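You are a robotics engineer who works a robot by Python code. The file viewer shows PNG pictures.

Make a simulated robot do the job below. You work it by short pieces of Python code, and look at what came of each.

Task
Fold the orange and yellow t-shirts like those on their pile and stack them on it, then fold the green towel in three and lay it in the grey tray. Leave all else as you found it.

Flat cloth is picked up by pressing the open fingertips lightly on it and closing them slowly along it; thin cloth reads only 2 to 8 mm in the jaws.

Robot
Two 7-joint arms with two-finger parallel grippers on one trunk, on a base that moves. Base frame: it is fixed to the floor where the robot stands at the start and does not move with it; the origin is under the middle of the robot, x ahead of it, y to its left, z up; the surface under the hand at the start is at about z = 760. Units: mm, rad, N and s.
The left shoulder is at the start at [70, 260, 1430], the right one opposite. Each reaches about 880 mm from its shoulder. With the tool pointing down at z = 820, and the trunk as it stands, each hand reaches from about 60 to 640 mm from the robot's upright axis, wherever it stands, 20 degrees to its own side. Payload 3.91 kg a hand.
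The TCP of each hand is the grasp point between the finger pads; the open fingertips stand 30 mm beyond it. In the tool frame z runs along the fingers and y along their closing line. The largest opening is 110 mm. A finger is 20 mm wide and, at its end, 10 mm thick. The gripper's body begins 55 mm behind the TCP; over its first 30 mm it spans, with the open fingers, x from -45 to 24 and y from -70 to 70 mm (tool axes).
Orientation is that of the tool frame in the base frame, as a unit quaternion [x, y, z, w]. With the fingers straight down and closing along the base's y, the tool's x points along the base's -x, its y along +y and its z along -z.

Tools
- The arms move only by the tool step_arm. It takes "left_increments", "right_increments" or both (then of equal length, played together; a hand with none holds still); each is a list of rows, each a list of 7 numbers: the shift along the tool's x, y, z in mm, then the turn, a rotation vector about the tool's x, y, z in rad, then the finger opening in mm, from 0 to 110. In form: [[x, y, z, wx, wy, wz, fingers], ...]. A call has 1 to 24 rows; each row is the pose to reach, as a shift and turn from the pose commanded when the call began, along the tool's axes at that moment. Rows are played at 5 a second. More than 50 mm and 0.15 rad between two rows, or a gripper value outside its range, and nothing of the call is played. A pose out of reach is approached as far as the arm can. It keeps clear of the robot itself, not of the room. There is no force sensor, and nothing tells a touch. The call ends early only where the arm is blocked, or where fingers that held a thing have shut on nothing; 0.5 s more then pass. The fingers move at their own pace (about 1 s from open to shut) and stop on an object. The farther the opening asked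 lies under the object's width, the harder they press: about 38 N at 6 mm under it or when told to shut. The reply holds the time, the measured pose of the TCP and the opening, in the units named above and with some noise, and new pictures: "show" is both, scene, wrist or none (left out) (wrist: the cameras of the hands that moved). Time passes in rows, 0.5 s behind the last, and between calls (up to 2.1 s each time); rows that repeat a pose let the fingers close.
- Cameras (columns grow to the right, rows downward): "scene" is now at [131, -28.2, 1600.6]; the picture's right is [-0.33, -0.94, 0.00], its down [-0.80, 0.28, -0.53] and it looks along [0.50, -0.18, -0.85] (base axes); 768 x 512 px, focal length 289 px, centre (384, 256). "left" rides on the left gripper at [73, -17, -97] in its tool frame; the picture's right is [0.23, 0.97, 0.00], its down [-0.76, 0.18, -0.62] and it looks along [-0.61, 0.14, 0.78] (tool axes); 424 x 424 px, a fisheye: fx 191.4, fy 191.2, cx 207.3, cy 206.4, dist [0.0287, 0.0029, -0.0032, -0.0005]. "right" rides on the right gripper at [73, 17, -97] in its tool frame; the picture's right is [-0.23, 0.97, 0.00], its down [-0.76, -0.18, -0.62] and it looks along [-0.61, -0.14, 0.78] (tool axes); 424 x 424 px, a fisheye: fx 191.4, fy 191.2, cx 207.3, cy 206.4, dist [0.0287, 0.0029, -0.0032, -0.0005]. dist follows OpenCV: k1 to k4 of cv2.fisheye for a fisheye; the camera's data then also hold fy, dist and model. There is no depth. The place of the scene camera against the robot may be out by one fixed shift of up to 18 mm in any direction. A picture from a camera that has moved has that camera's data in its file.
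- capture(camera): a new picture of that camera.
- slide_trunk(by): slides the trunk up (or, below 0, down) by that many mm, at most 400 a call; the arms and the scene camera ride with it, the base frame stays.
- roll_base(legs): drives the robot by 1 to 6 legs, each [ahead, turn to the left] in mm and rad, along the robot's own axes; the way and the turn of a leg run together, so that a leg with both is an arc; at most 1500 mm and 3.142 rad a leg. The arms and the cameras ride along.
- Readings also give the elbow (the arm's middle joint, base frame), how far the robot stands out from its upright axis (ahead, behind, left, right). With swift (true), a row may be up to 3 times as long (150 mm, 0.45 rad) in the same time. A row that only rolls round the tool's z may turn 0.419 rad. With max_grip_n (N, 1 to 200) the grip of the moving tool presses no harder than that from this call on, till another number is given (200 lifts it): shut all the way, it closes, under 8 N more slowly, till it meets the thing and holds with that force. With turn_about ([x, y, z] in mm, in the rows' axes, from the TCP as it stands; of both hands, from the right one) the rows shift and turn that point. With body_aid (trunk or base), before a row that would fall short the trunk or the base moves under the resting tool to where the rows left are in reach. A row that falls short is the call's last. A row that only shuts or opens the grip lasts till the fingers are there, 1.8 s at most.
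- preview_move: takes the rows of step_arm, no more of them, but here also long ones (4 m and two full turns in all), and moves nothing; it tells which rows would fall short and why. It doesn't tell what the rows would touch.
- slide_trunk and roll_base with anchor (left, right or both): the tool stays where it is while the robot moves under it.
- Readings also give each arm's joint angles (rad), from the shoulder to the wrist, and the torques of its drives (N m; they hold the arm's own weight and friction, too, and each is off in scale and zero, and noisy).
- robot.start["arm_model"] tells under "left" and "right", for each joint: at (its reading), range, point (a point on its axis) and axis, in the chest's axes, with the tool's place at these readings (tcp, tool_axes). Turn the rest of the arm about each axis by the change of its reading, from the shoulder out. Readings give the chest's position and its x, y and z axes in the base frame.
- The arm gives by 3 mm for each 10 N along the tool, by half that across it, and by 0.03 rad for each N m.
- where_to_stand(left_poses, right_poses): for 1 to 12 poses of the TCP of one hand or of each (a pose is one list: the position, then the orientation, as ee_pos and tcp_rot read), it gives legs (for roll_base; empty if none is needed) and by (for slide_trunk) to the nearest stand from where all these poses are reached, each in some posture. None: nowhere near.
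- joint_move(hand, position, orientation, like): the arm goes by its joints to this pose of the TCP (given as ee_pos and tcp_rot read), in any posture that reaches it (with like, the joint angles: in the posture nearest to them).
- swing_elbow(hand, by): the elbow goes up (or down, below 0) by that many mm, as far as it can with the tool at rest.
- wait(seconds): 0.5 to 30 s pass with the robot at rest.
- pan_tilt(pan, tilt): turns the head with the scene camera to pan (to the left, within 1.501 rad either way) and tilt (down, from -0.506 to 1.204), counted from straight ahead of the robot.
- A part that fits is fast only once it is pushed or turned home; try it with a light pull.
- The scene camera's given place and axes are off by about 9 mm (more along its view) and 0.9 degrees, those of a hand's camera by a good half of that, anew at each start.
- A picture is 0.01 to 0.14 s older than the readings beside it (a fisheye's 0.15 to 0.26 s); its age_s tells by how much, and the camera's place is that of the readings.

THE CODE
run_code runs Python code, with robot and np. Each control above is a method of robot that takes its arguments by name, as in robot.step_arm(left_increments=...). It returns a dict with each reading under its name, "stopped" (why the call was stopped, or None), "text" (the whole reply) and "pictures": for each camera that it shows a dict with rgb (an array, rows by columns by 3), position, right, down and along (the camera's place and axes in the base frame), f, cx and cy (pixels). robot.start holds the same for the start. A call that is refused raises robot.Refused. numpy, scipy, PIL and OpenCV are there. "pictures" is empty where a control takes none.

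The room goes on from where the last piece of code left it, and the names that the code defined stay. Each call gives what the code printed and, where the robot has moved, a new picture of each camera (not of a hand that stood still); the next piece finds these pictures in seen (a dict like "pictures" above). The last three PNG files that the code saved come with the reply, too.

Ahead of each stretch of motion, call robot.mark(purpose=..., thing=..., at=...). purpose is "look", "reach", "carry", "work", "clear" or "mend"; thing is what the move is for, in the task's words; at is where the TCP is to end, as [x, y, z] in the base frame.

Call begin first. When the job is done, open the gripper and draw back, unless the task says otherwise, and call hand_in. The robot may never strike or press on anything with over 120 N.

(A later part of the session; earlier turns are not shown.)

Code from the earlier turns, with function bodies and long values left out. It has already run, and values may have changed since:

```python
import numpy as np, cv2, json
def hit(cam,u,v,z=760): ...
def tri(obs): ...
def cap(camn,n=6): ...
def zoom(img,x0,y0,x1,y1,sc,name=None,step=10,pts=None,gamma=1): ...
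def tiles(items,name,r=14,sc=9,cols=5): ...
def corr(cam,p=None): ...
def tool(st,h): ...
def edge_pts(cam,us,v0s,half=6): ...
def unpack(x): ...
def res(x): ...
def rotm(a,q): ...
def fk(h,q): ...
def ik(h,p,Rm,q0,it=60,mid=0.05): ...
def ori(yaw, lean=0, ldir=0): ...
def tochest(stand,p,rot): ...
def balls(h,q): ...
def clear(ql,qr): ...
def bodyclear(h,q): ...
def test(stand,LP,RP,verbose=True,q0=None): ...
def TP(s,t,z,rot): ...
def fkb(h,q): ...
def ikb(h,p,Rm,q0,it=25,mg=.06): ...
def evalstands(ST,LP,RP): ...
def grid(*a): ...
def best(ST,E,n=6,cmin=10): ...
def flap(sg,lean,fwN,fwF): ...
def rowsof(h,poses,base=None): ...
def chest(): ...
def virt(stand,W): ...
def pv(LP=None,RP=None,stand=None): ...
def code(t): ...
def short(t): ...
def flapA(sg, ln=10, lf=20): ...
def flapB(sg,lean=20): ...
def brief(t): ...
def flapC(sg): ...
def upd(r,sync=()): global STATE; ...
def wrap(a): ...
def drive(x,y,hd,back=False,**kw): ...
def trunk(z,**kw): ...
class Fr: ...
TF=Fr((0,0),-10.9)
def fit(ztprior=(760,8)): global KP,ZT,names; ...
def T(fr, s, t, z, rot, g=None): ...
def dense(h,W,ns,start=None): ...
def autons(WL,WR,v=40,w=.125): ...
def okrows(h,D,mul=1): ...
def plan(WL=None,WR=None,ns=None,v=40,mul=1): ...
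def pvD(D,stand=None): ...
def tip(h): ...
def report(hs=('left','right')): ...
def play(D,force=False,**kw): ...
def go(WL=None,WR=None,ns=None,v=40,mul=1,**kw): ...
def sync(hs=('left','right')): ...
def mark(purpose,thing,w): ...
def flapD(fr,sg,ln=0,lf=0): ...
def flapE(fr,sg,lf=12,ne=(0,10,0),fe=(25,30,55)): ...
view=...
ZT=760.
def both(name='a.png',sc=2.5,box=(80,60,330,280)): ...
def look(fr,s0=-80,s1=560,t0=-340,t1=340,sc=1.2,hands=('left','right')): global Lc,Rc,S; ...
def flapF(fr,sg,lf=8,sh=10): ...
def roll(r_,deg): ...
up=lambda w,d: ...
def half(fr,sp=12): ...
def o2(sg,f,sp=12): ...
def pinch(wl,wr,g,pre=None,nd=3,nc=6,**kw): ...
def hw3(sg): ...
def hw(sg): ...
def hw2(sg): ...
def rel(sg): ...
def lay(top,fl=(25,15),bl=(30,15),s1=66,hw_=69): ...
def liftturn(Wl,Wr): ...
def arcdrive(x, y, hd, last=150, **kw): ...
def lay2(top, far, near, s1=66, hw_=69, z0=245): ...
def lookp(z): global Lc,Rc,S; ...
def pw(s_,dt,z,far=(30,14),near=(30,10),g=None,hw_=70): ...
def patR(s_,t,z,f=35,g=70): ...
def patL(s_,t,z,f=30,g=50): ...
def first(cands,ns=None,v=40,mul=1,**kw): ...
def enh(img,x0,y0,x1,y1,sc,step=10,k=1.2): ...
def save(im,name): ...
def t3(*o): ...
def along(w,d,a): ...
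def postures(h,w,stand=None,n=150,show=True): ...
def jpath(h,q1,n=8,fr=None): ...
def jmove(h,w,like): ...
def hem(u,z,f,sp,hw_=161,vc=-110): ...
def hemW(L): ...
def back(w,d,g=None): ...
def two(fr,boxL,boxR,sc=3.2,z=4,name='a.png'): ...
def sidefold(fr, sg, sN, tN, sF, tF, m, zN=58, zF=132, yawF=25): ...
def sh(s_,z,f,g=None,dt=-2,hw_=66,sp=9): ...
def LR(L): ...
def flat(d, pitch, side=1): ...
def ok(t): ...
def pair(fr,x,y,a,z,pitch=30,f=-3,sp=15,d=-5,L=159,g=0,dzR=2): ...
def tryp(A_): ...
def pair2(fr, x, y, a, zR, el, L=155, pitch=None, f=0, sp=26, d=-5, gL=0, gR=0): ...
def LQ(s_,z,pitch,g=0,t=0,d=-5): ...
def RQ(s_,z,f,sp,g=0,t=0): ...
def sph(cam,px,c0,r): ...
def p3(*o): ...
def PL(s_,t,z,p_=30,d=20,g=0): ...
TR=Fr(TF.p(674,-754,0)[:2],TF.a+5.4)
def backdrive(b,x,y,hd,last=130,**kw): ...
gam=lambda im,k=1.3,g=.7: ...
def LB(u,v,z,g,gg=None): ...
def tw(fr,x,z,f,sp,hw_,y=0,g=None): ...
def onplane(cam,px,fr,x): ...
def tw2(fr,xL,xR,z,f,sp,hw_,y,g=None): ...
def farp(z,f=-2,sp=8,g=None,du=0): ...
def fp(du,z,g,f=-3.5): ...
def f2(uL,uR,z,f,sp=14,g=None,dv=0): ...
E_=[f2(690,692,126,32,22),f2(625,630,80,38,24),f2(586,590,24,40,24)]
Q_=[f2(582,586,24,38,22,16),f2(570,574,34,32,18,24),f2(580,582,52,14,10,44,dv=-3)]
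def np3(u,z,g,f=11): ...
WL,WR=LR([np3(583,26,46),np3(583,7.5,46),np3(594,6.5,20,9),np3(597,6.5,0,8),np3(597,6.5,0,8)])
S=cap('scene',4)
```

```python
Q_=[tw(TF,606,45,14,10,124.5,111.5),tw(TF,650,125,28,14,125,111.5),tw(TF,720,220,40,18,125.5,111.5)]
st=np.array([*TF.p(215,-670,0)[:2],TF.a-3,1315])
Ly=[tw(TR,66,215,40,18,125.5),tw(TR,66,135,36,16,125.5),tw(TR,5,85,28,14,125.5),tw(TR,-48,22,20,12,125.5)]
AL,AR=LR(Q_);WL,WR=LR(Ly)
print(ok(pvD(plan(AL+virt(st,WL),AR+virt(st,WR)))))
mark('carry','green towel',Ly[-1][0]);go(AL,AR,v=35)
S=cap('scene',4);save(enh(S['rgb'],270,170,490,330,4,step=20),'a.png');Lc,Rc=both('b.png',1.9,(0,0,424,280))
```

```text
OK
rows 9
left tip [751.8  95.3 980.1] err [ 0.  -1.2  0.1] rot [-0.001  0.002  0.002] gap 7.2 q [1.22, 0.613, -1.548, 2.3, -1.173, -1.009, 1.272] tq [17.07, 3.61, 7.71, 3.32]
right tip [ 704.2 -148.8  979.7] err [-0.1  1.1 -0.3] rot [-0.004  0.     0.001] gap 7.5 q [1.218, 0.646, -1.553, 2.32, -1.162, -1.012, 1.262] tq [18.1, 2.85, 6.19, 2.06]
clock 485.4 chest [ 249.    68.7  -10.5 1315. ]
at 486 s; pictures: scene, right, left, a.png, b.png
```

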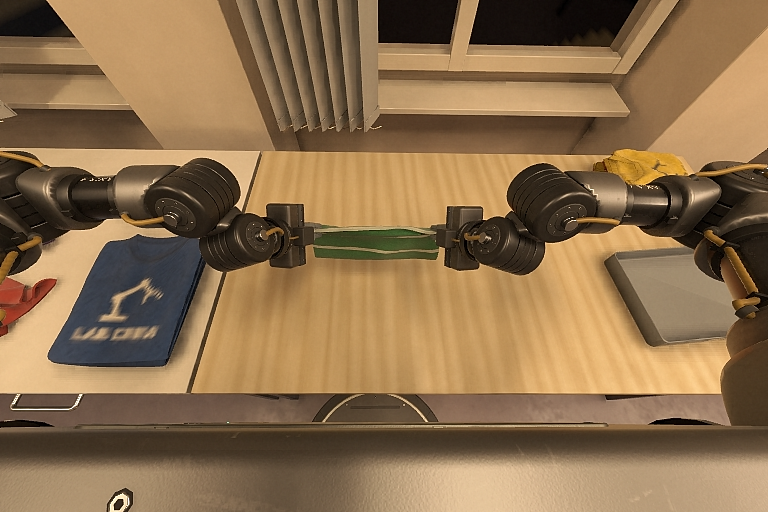

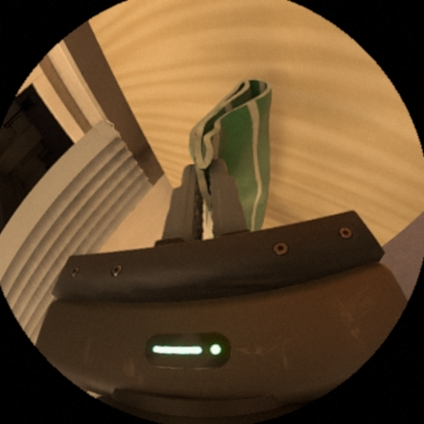

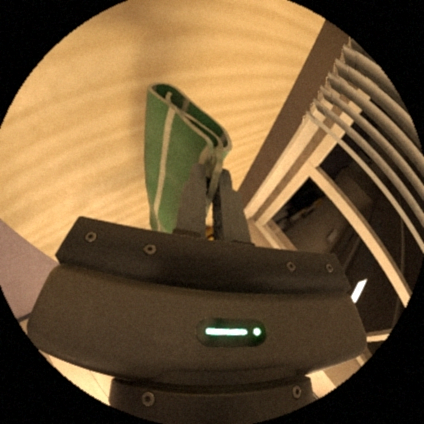

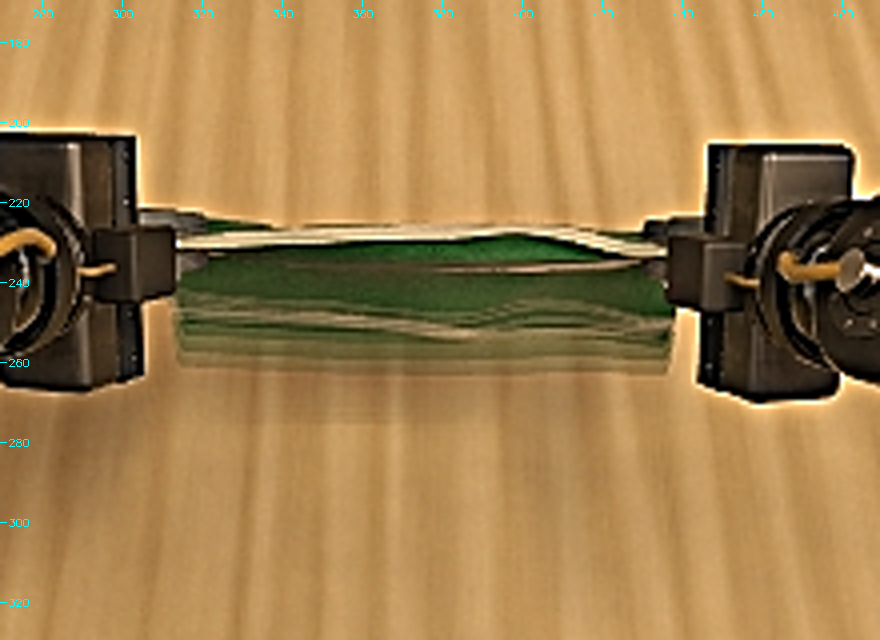

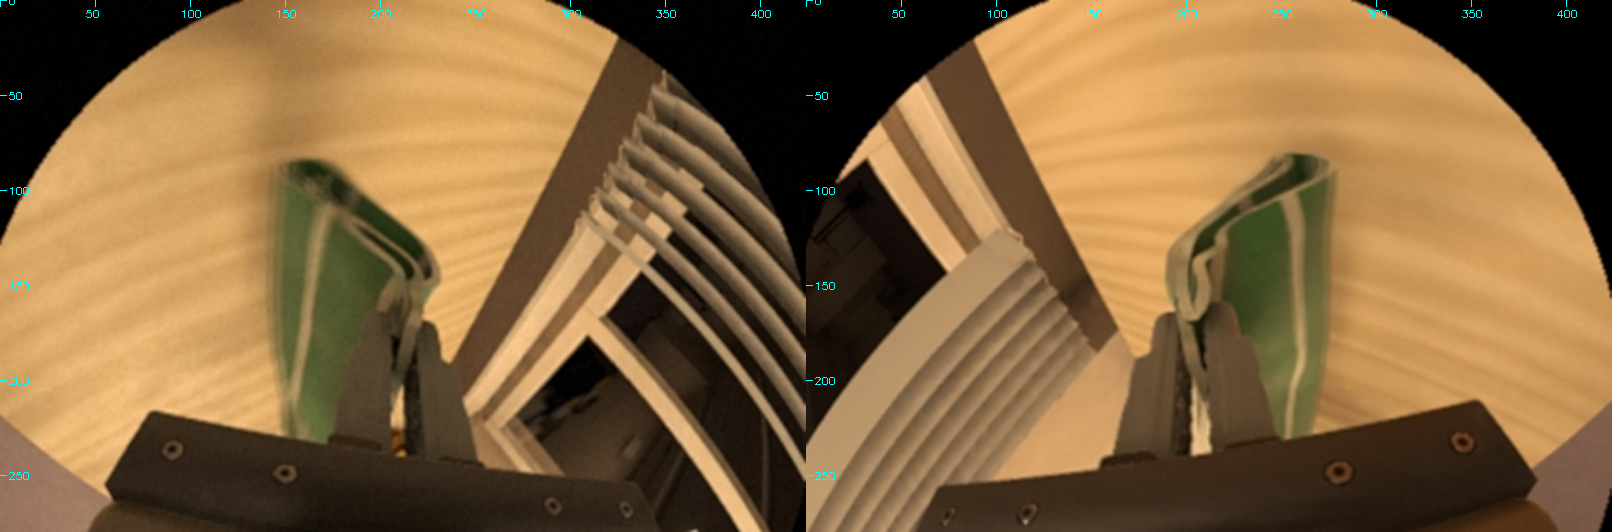

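```python
drive(st[0],st[1],st[2])
S=cap('scene',6);view(TR,S,-200,200,-280,280,2,'a.png',z=813,grid=20);Lc,Rc=both('b.png',1.9,(0,0,424,280))
print(TR.inv(tip('left')),TR.inv(tip('right')))
```

```text
[[0.0, -1.5989687880198389], [784.7191725670863, 0.0], [0.0, 1.5394861226824006]] -> [  89.6 -683.3  -16.6 1315. ]
[ 57.41574287 164.24861725 979.88235227] [  8.22243747 -78.77635095 979.40262444]
at 501 s; pictures: scene, right, left, a.png, b.png
```

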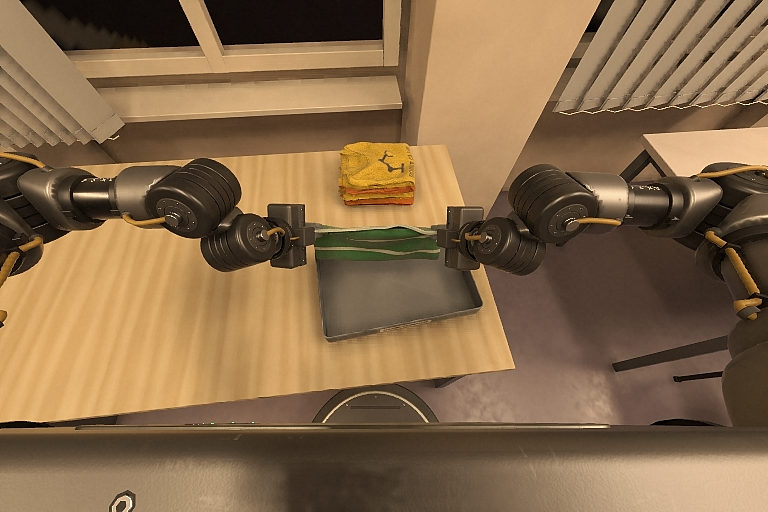

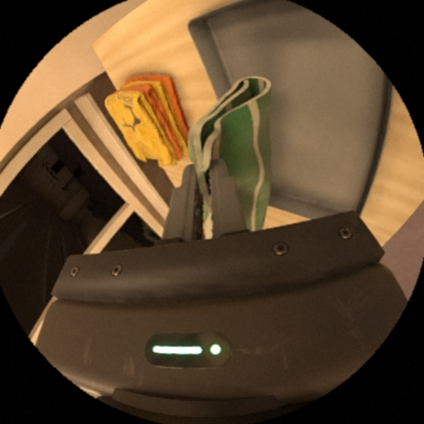

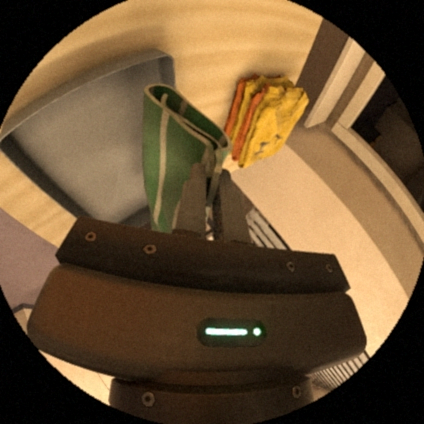

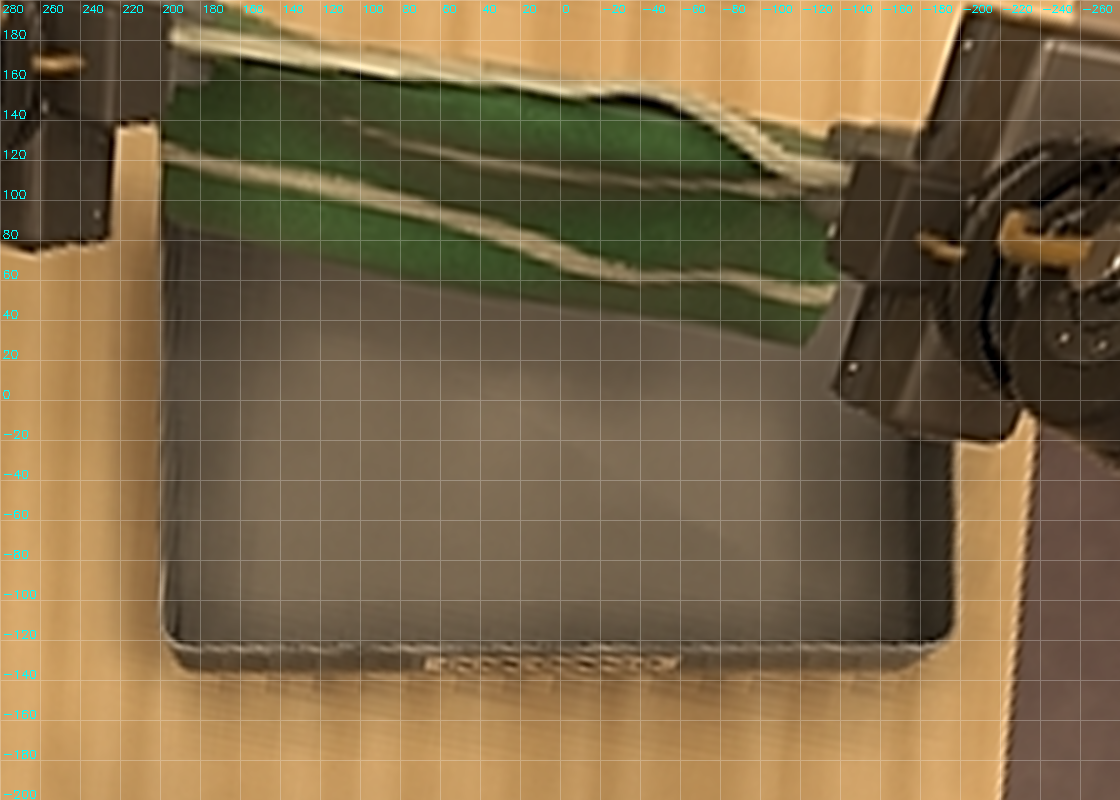

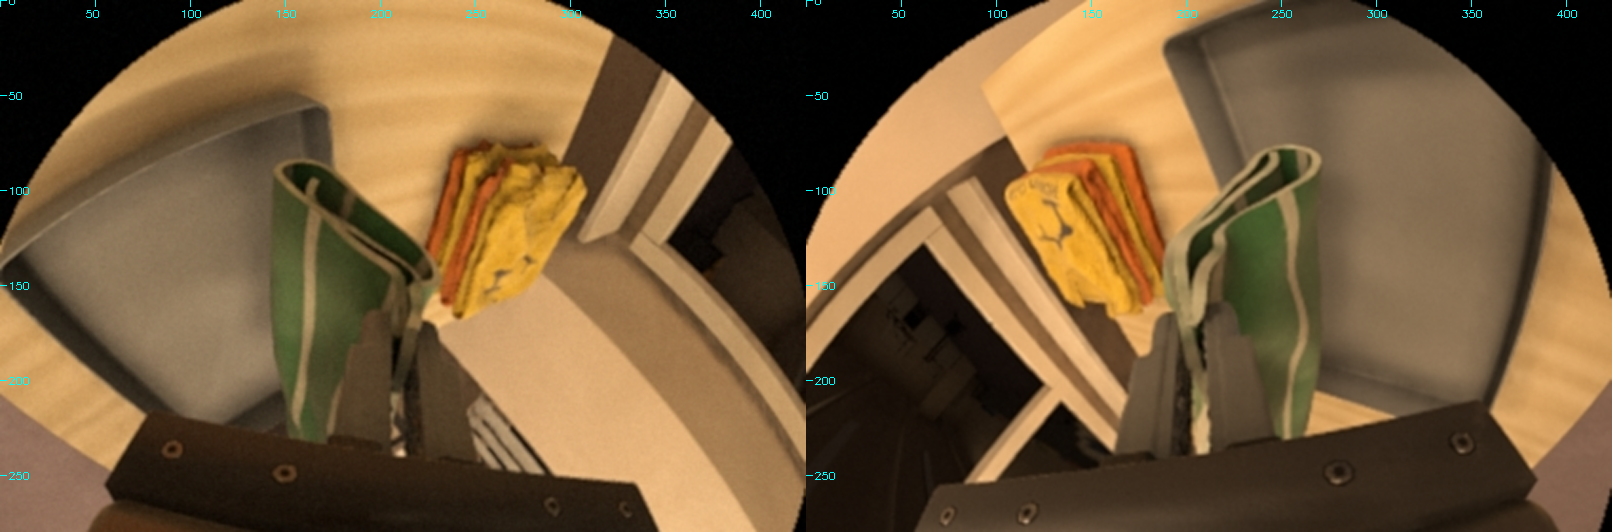

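```python
Ly=[tw(TR,72,200,38,18,125,1),tw(TR,74,128,34,16,125,1),tw(TR,22,84,26,14,125,1),tw(TR,-24,44,16,12,125,1),tw(TR,-45,15,10,10,125,1)]
go(*LR(Ly),ns=[3,2,2,2,2],v=35)
S=cap('scene',6);view(TR,S,-200,200,-280,280,2,'a.png',z=775,grid=20);Lc,Rc=both('b.png',3,(60,60,360,260))
```

```text
rows 12
left tip [ 486.5 -739.4  777.5] err [-0.3 -1.2  2.4] rot [-0.004 -0.009 -0.002] gap 7.2 q [1.073, 0.262, -1.862, 1.812, -1.065, -0.764, 1.581] tq [14.43, 0.69, 4.6, 3.77]
right tip [ 462.3 -987.3  775.6] err [-0.4 -0.4  0.6] rot [ 0.003 -0.004  0.001] gap 7.4 q [0.935, 0.648, -1.552, 1.758, -0.979, -0.546, 0.654] tq [16.62, 4.16, 5.61, 2.0]
clock 503.5 chest [  88.5 -683.8  -16.6 1315.3]
at 504 s; pictures: scene, right, left, a.png, b.png
```

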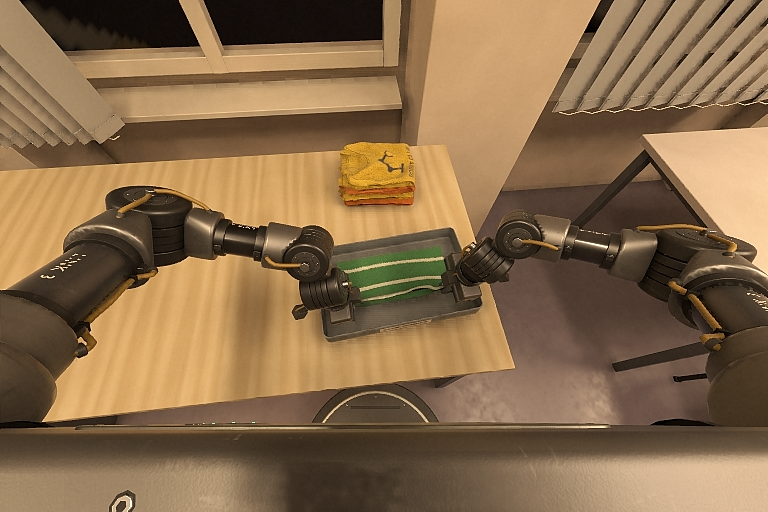

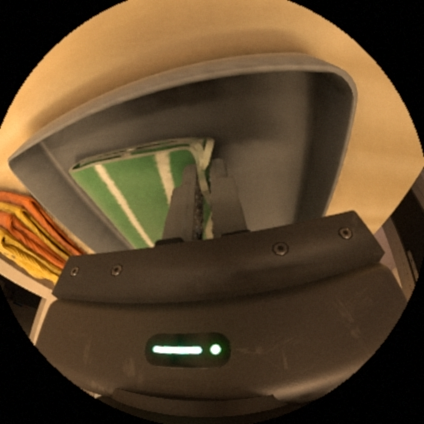

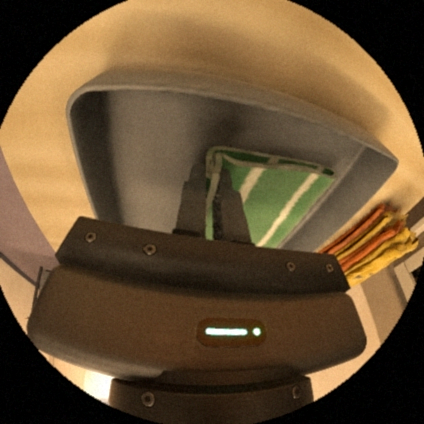

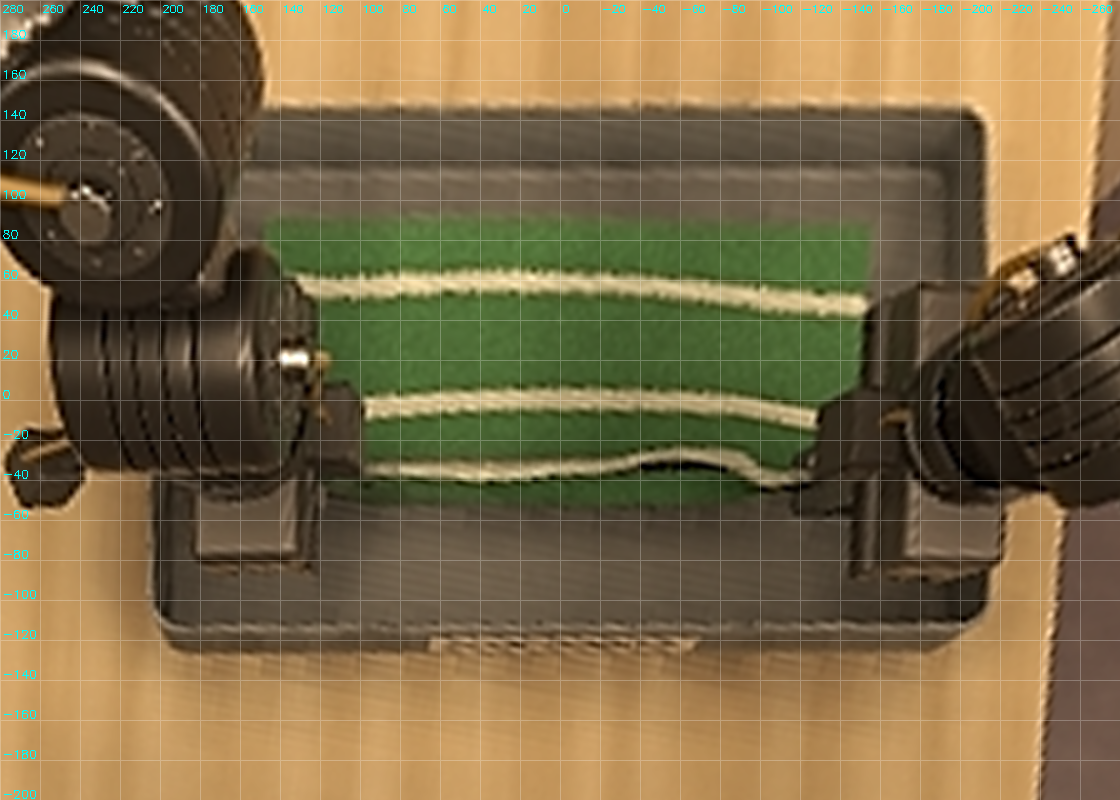

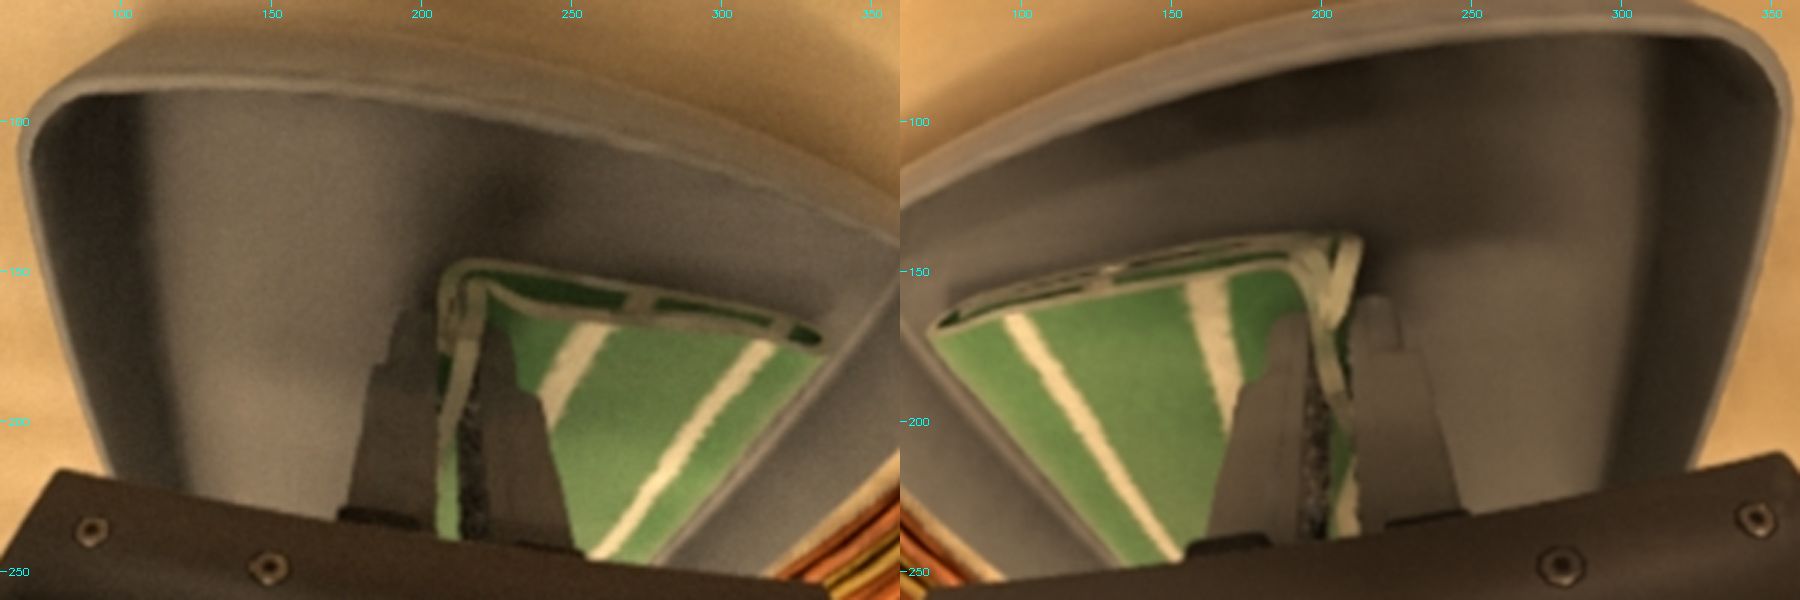

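```python
Q_=[tw(TR,-51,18,10,10,125,1,20),tw(TR,-62,19,10,10,125,1,44),tw(TR,-62,55,12,10,127,1,44)]
mark('clear','green towel',Q_[-1][0]);go(*LR(Q_),ns=[2,2,2])
S=cap('scene',6);view(TR,S,-200,200,-280,280,2,'a.png',z=775,grid=20);Lc,Rc=both('b.png',3,(60,60,360,260))
```

```text
rows 6
left tip [ 470.  -734.1  815. ] err [0.3 0.4 0. ] rot [-0.002  0.003 -0.002] gap 44.3 q [1.155, 0.222, -1.897, 1.972, -1.22, -0.787, 1.852] tq [18.3, -1.35, 6.53, 4.22]
right tip [ 445.6 -987.6  814.7] err [ 0.1 -0.4 -0.3] rot [ 0.005 -0.     0.001] gap 44.3 q [0.972, 0.709, -1.534, 1.943, -1.063, -0.597, 0.785] tq [17.2, 3.83, 6.7, 2.79]
clock 505.3 chest [  89.7 -683.9  -16.6 1314.4]
at 505 s; pictures: scene, right, left, a.png, b.png
```

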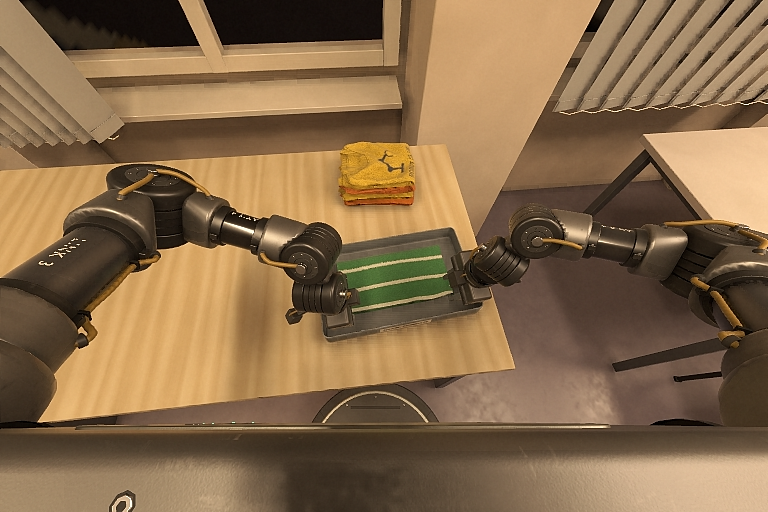

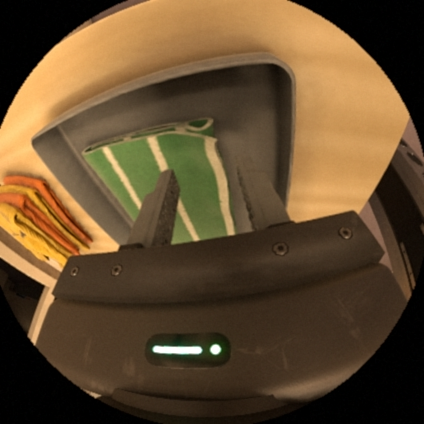

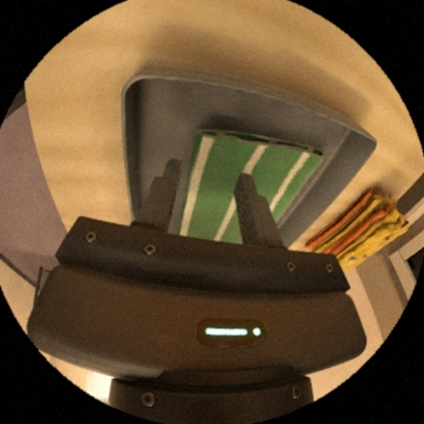

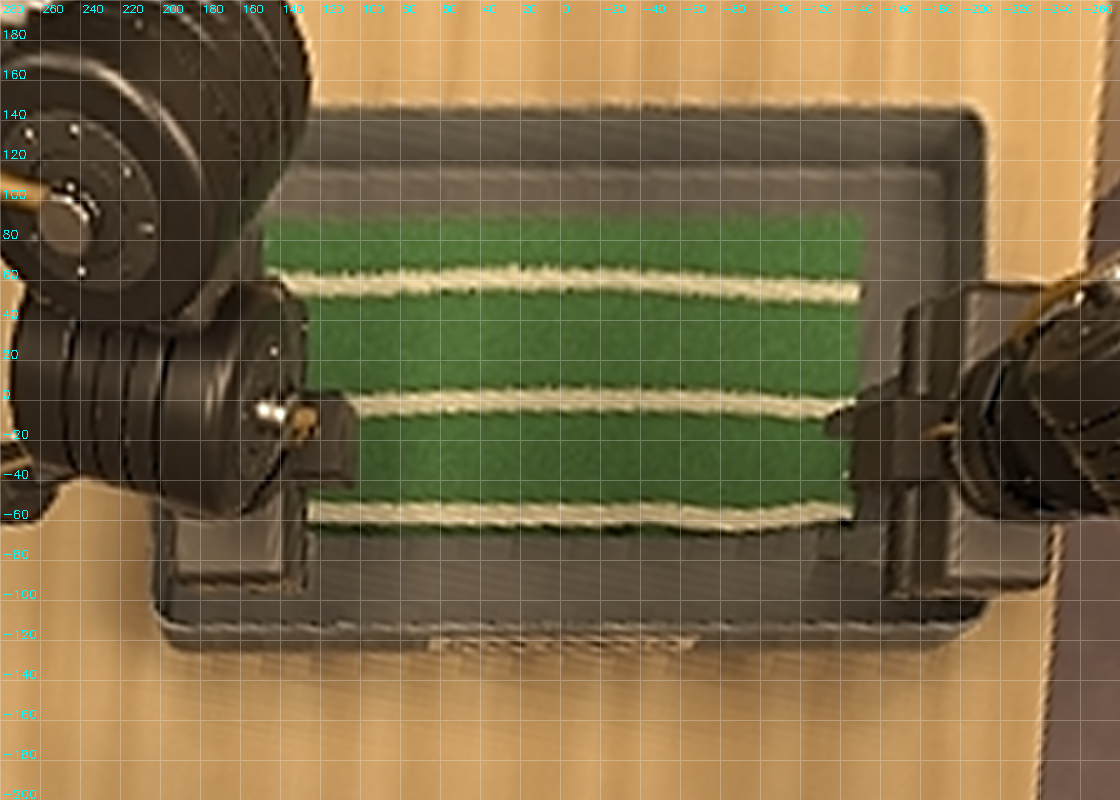

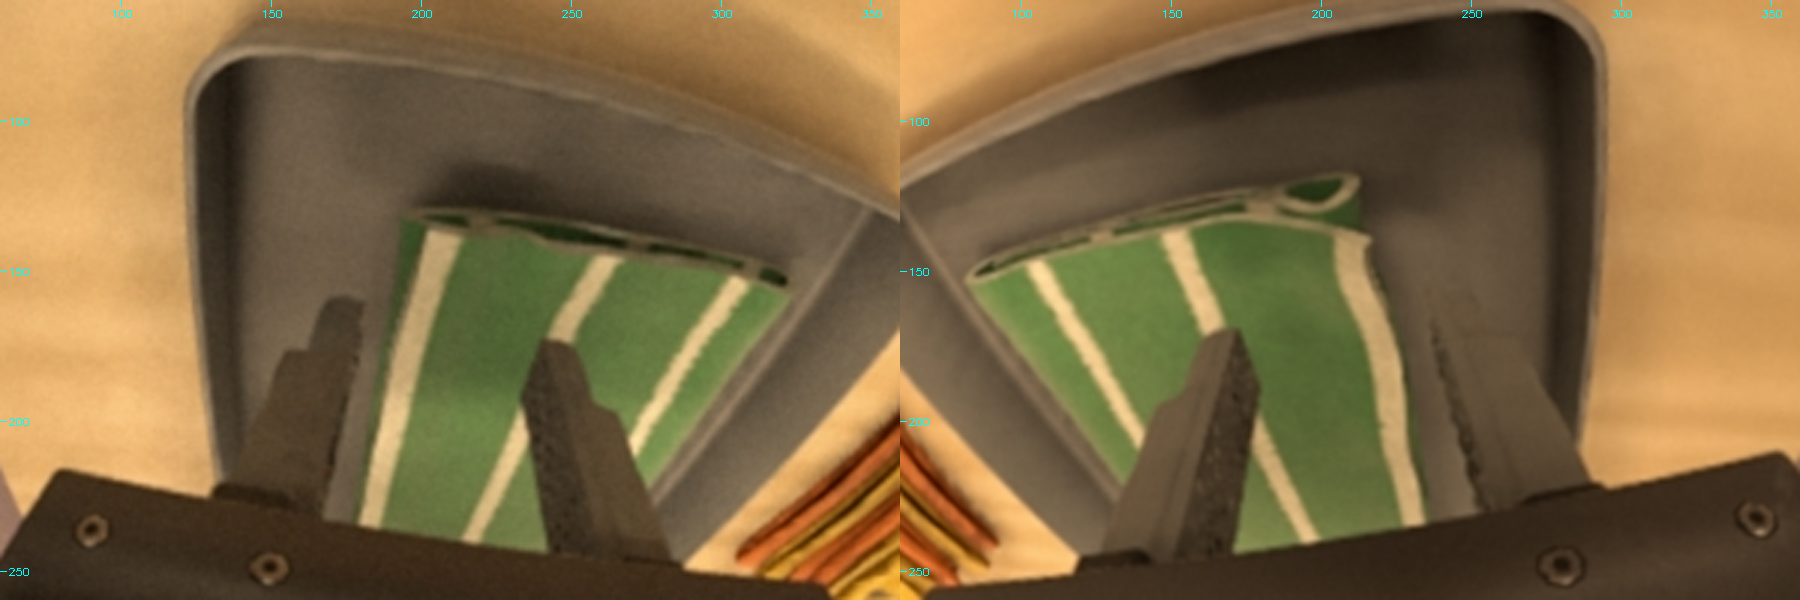

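```python
c=chest();BF=Fr(c[:2],c[2])
Q_=[tw(TR,-62,115,24,14,140,1,60),[T(BF,450,sg*300,250,o2(sg,55,22),70) for sg in (1,-1)]]
mark('clear','green towel',Q_[-1][0]);go(*LR(Q_),v=45)
S=cap('scene',10);save(zoom(S['rgb'],0,0,768,440,1.8,step=50),'a.png');save(enh(S['rgb'],300,125,500,350,4.5,step=20,k=.8),'b.png')
```

```text
NOT PLAYED: left hand would fall short: row 4, 5, 6, 7, 8, 9, 10 (row 4: joint 3, 5, 7 at its end (1 is at the shoulder); short by 5.0 mm and 0.017 rad; another posture of the arm reaches the last pose; with body_aid the robot looks for a place from which the rows are in reach)
at 505 s; pictures: scene, a.png, b.png
```

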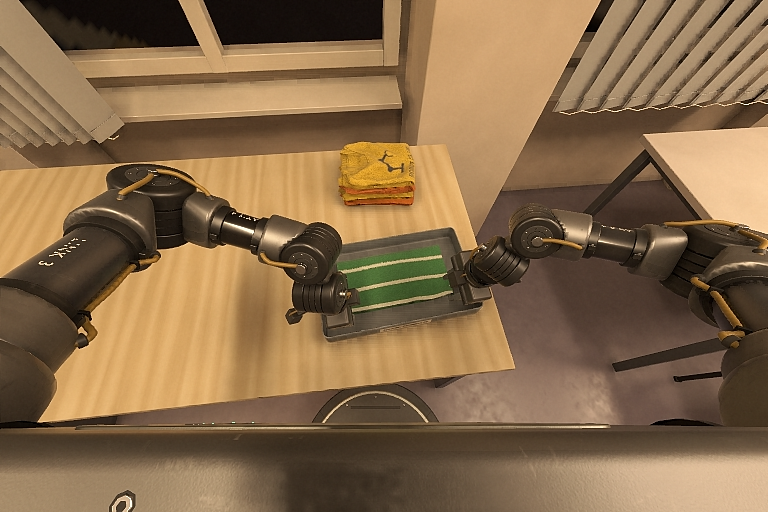

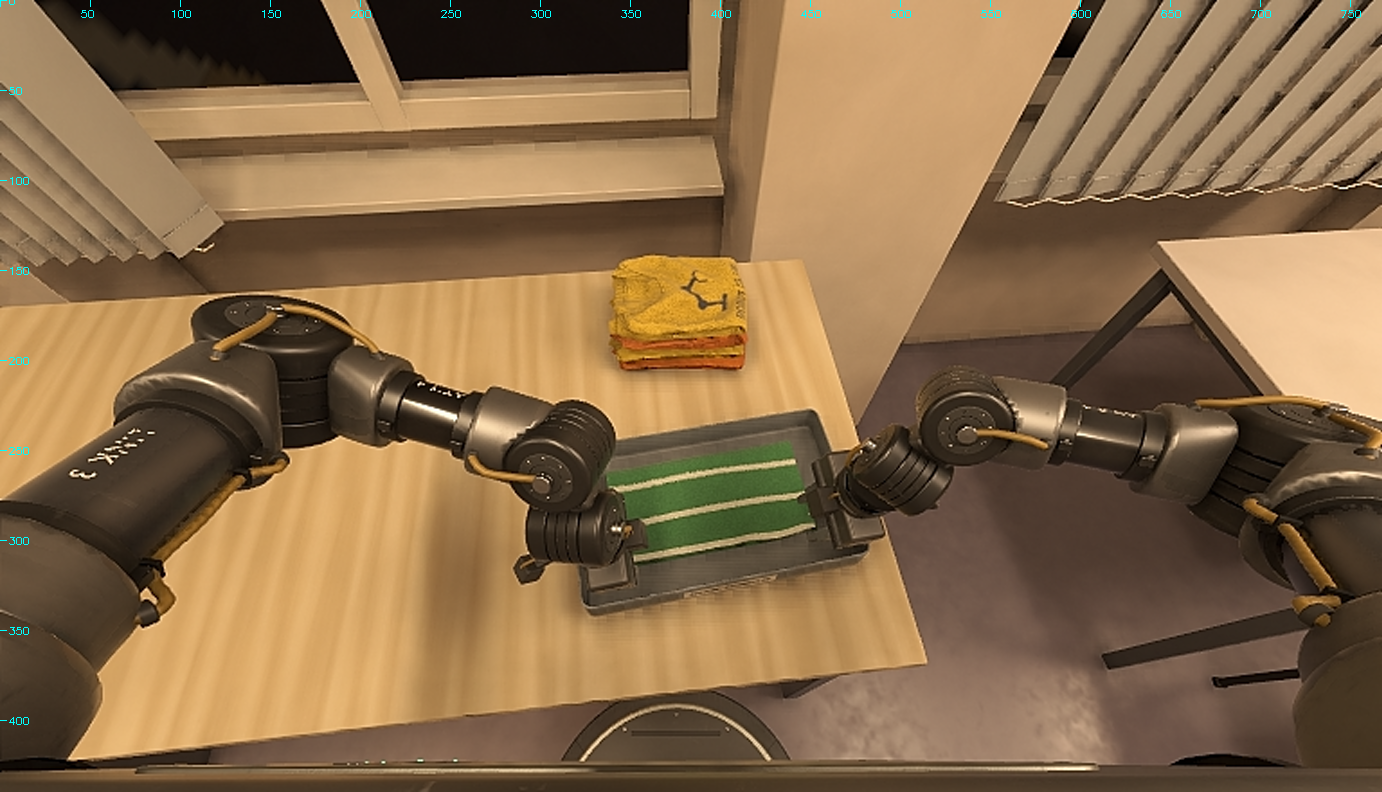

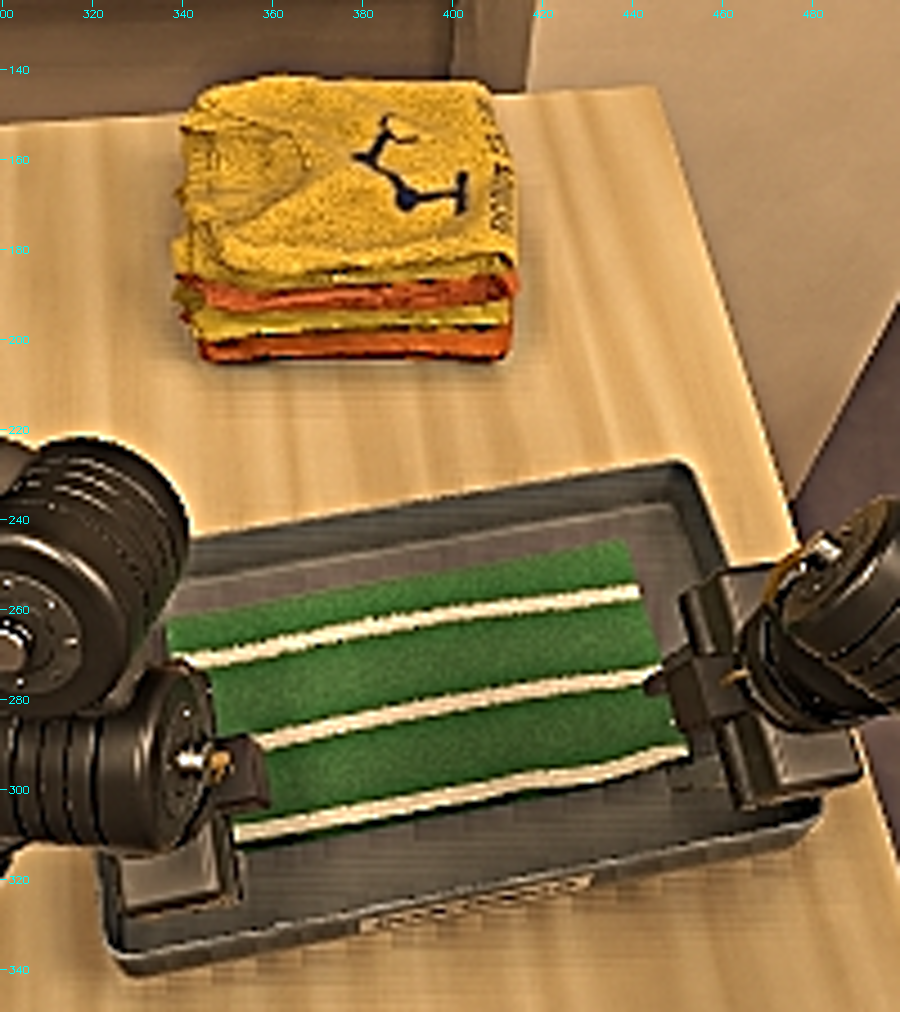

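```python
print(chest())
```

```text
[  89.7        -683.9         -16.55929792 1314.4       ]
at 505 s; pictures: none, as the robot has not moved
```

```python
c=[('a',tw(TR,-62,170,12,10,127,1,44)),('b',tw(TR,0,150,35,25,170,1,60)),('c',tw(TR,-30,170,25,20,150,1,60)),('d',tw(TR,-30,200,35,25,170,1,60)),('e',tw(TR,-62,200,35,25,190,1,60)),('f',tw(TR,-20,220,45,25,190,1,60))]
for n,w in c:
    D=plan([w[0]],[w[1]],None,40,1);t=pvD(D)
    print(n,np.round(w[0][0]),np.round(w[1][0]),'OK' if 'every row is in reach' in t else brief(t))
```

```text
a [ 464. -729.  959.] [ 439. -992.  959.] OK
b [ 521. -684.  932.] [  486. -1047.   932.] OK
c [ 493. -703.  956.] [  462. -1022.   956.] OK
d [ 491. -681.  982.] [  456. -1044.   982.] left row 4 (row 4: joint 3, 4 at its end (1 is at the shoulder); short by 9.0 mm and 0.035 rad
e [ 462. -658.  982.] [  423. -1061.   982.] left row 3, 4 (row 3: joint 3, 7 at its end (1 is at the shoulder); short by 4.0 mm and 0.017 rad
f [ 500. -661.  999.] [  461. -1065.   999.] left row 4, 5 (row 4: joint 3, 5, 7 at its end (1 is at the shoulder); short by 23.0 mm and 0.087 rad
at 505 s; pictures: scene
```

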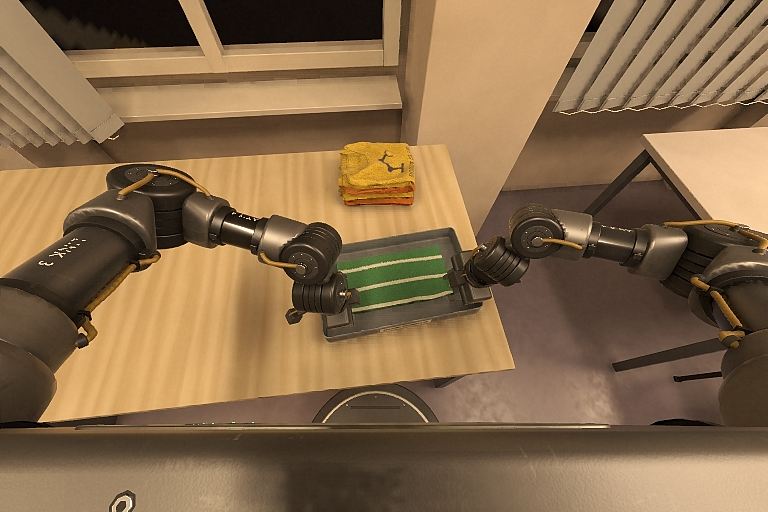

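```python
w=tw(TR,-62,170,12,10,127,1,44)
w2=tw(TR,-62,200,12,10,127,1,44)
t=pvD(plan([w2[0]],[w2[1]],None,40,1))
if 'every row is in reach' in t: w=w2
print(np.round(w[0][0]),np.round(w[1][0]))
mark('clear','green towel',w[1])
r=go([w[0]],[w[1]])
print(r if isinstance(r,bool) else r.get('stopped'))
```

```text
[ 464. -729.  989.] [ 439. -992.  989.]
rows 4
left tip [ 469.5 -735.1  960.9] err [-0.2 -0.6  0.9] rot [ 0.001  0.003 -0.001] gap 44.3 q [1.669, 0.089, -1.993, 2.311, -1.215, -0.468, 2.342] tq [17.75, 1.9, 6.1, 1.58]
right tip [ 445.5 -988.7  959.4] err [ 0.  -1.5 -0.6] rot [ 0.005 -0.     0.001] gap 44.3 q [1.442, 0.719, -1.682, 2.262, -1.243, -0.354, 1.26] tq [17.74, 0.92, 6.92, 0.72]
clock 507.3 chest [  89.6 -684.4  -16.6 1314.6]
True
at 507 s; pictures: scene, right, left
```

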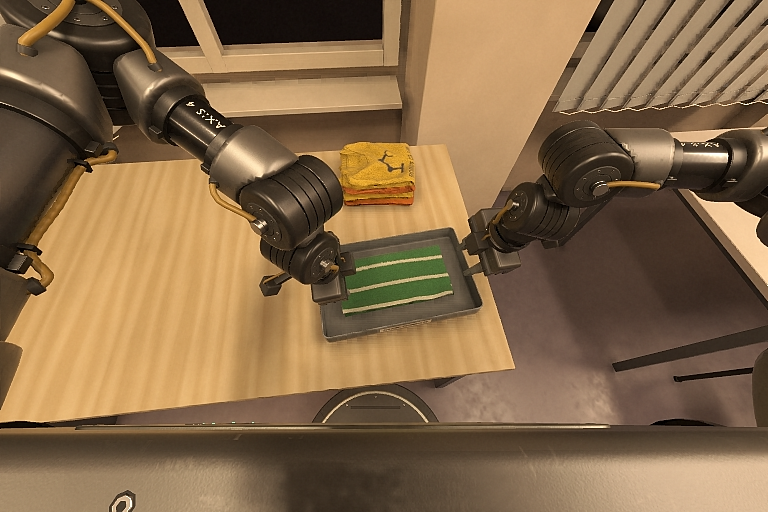

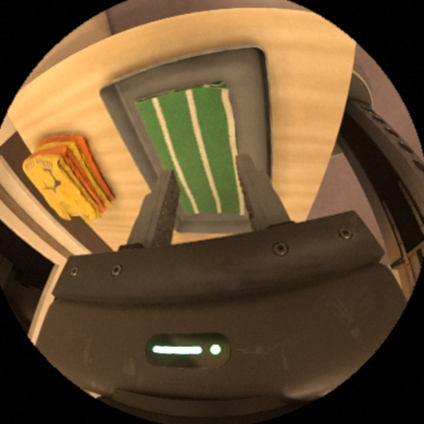

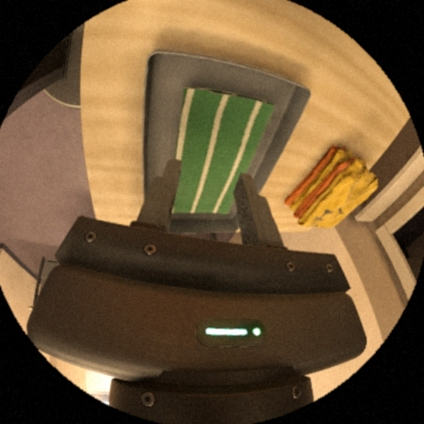

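```python
from PIL import Image
p=robot.capture(camera='scene')['pictures']['scene']
im=Image.fromarray(np.asarray(p['rgb']).astype('uint8')).crop((290,120,520,360)).resize((920,960),Image.LANCZOS)
im.save('final.png')
```

```text
at 507 s; pictures: final.png
```

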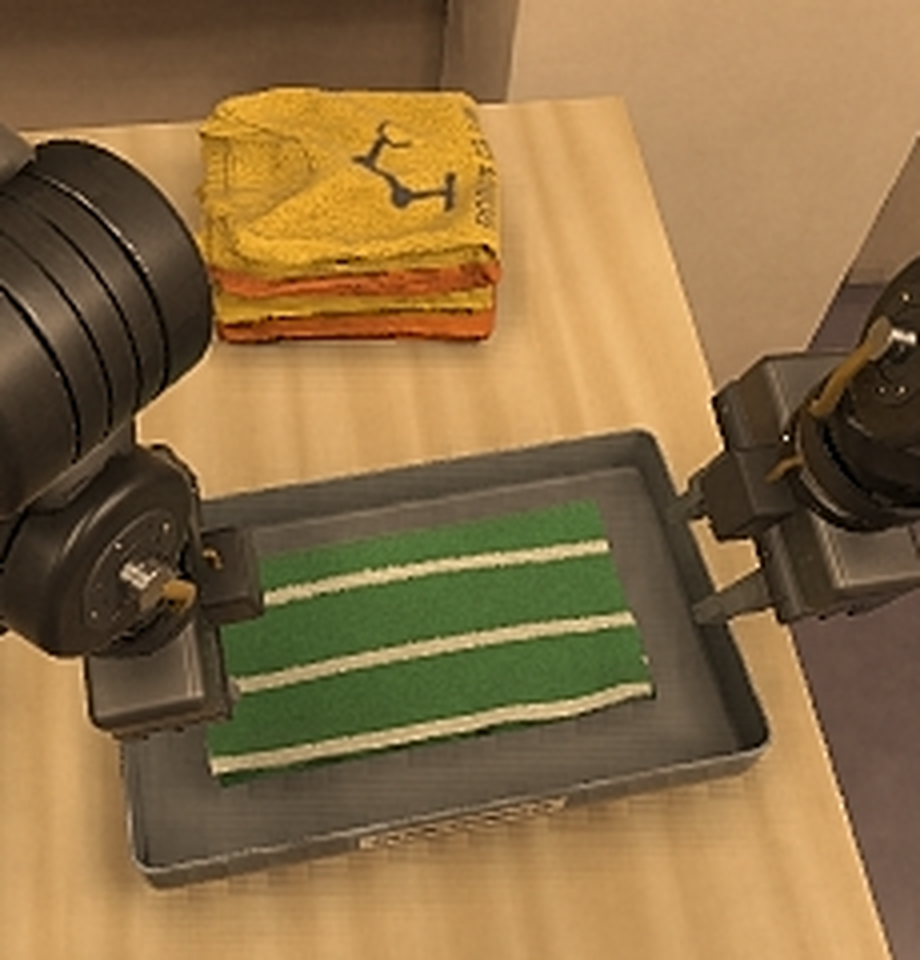

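Request:
hand_in()

```text
Handed in.
```

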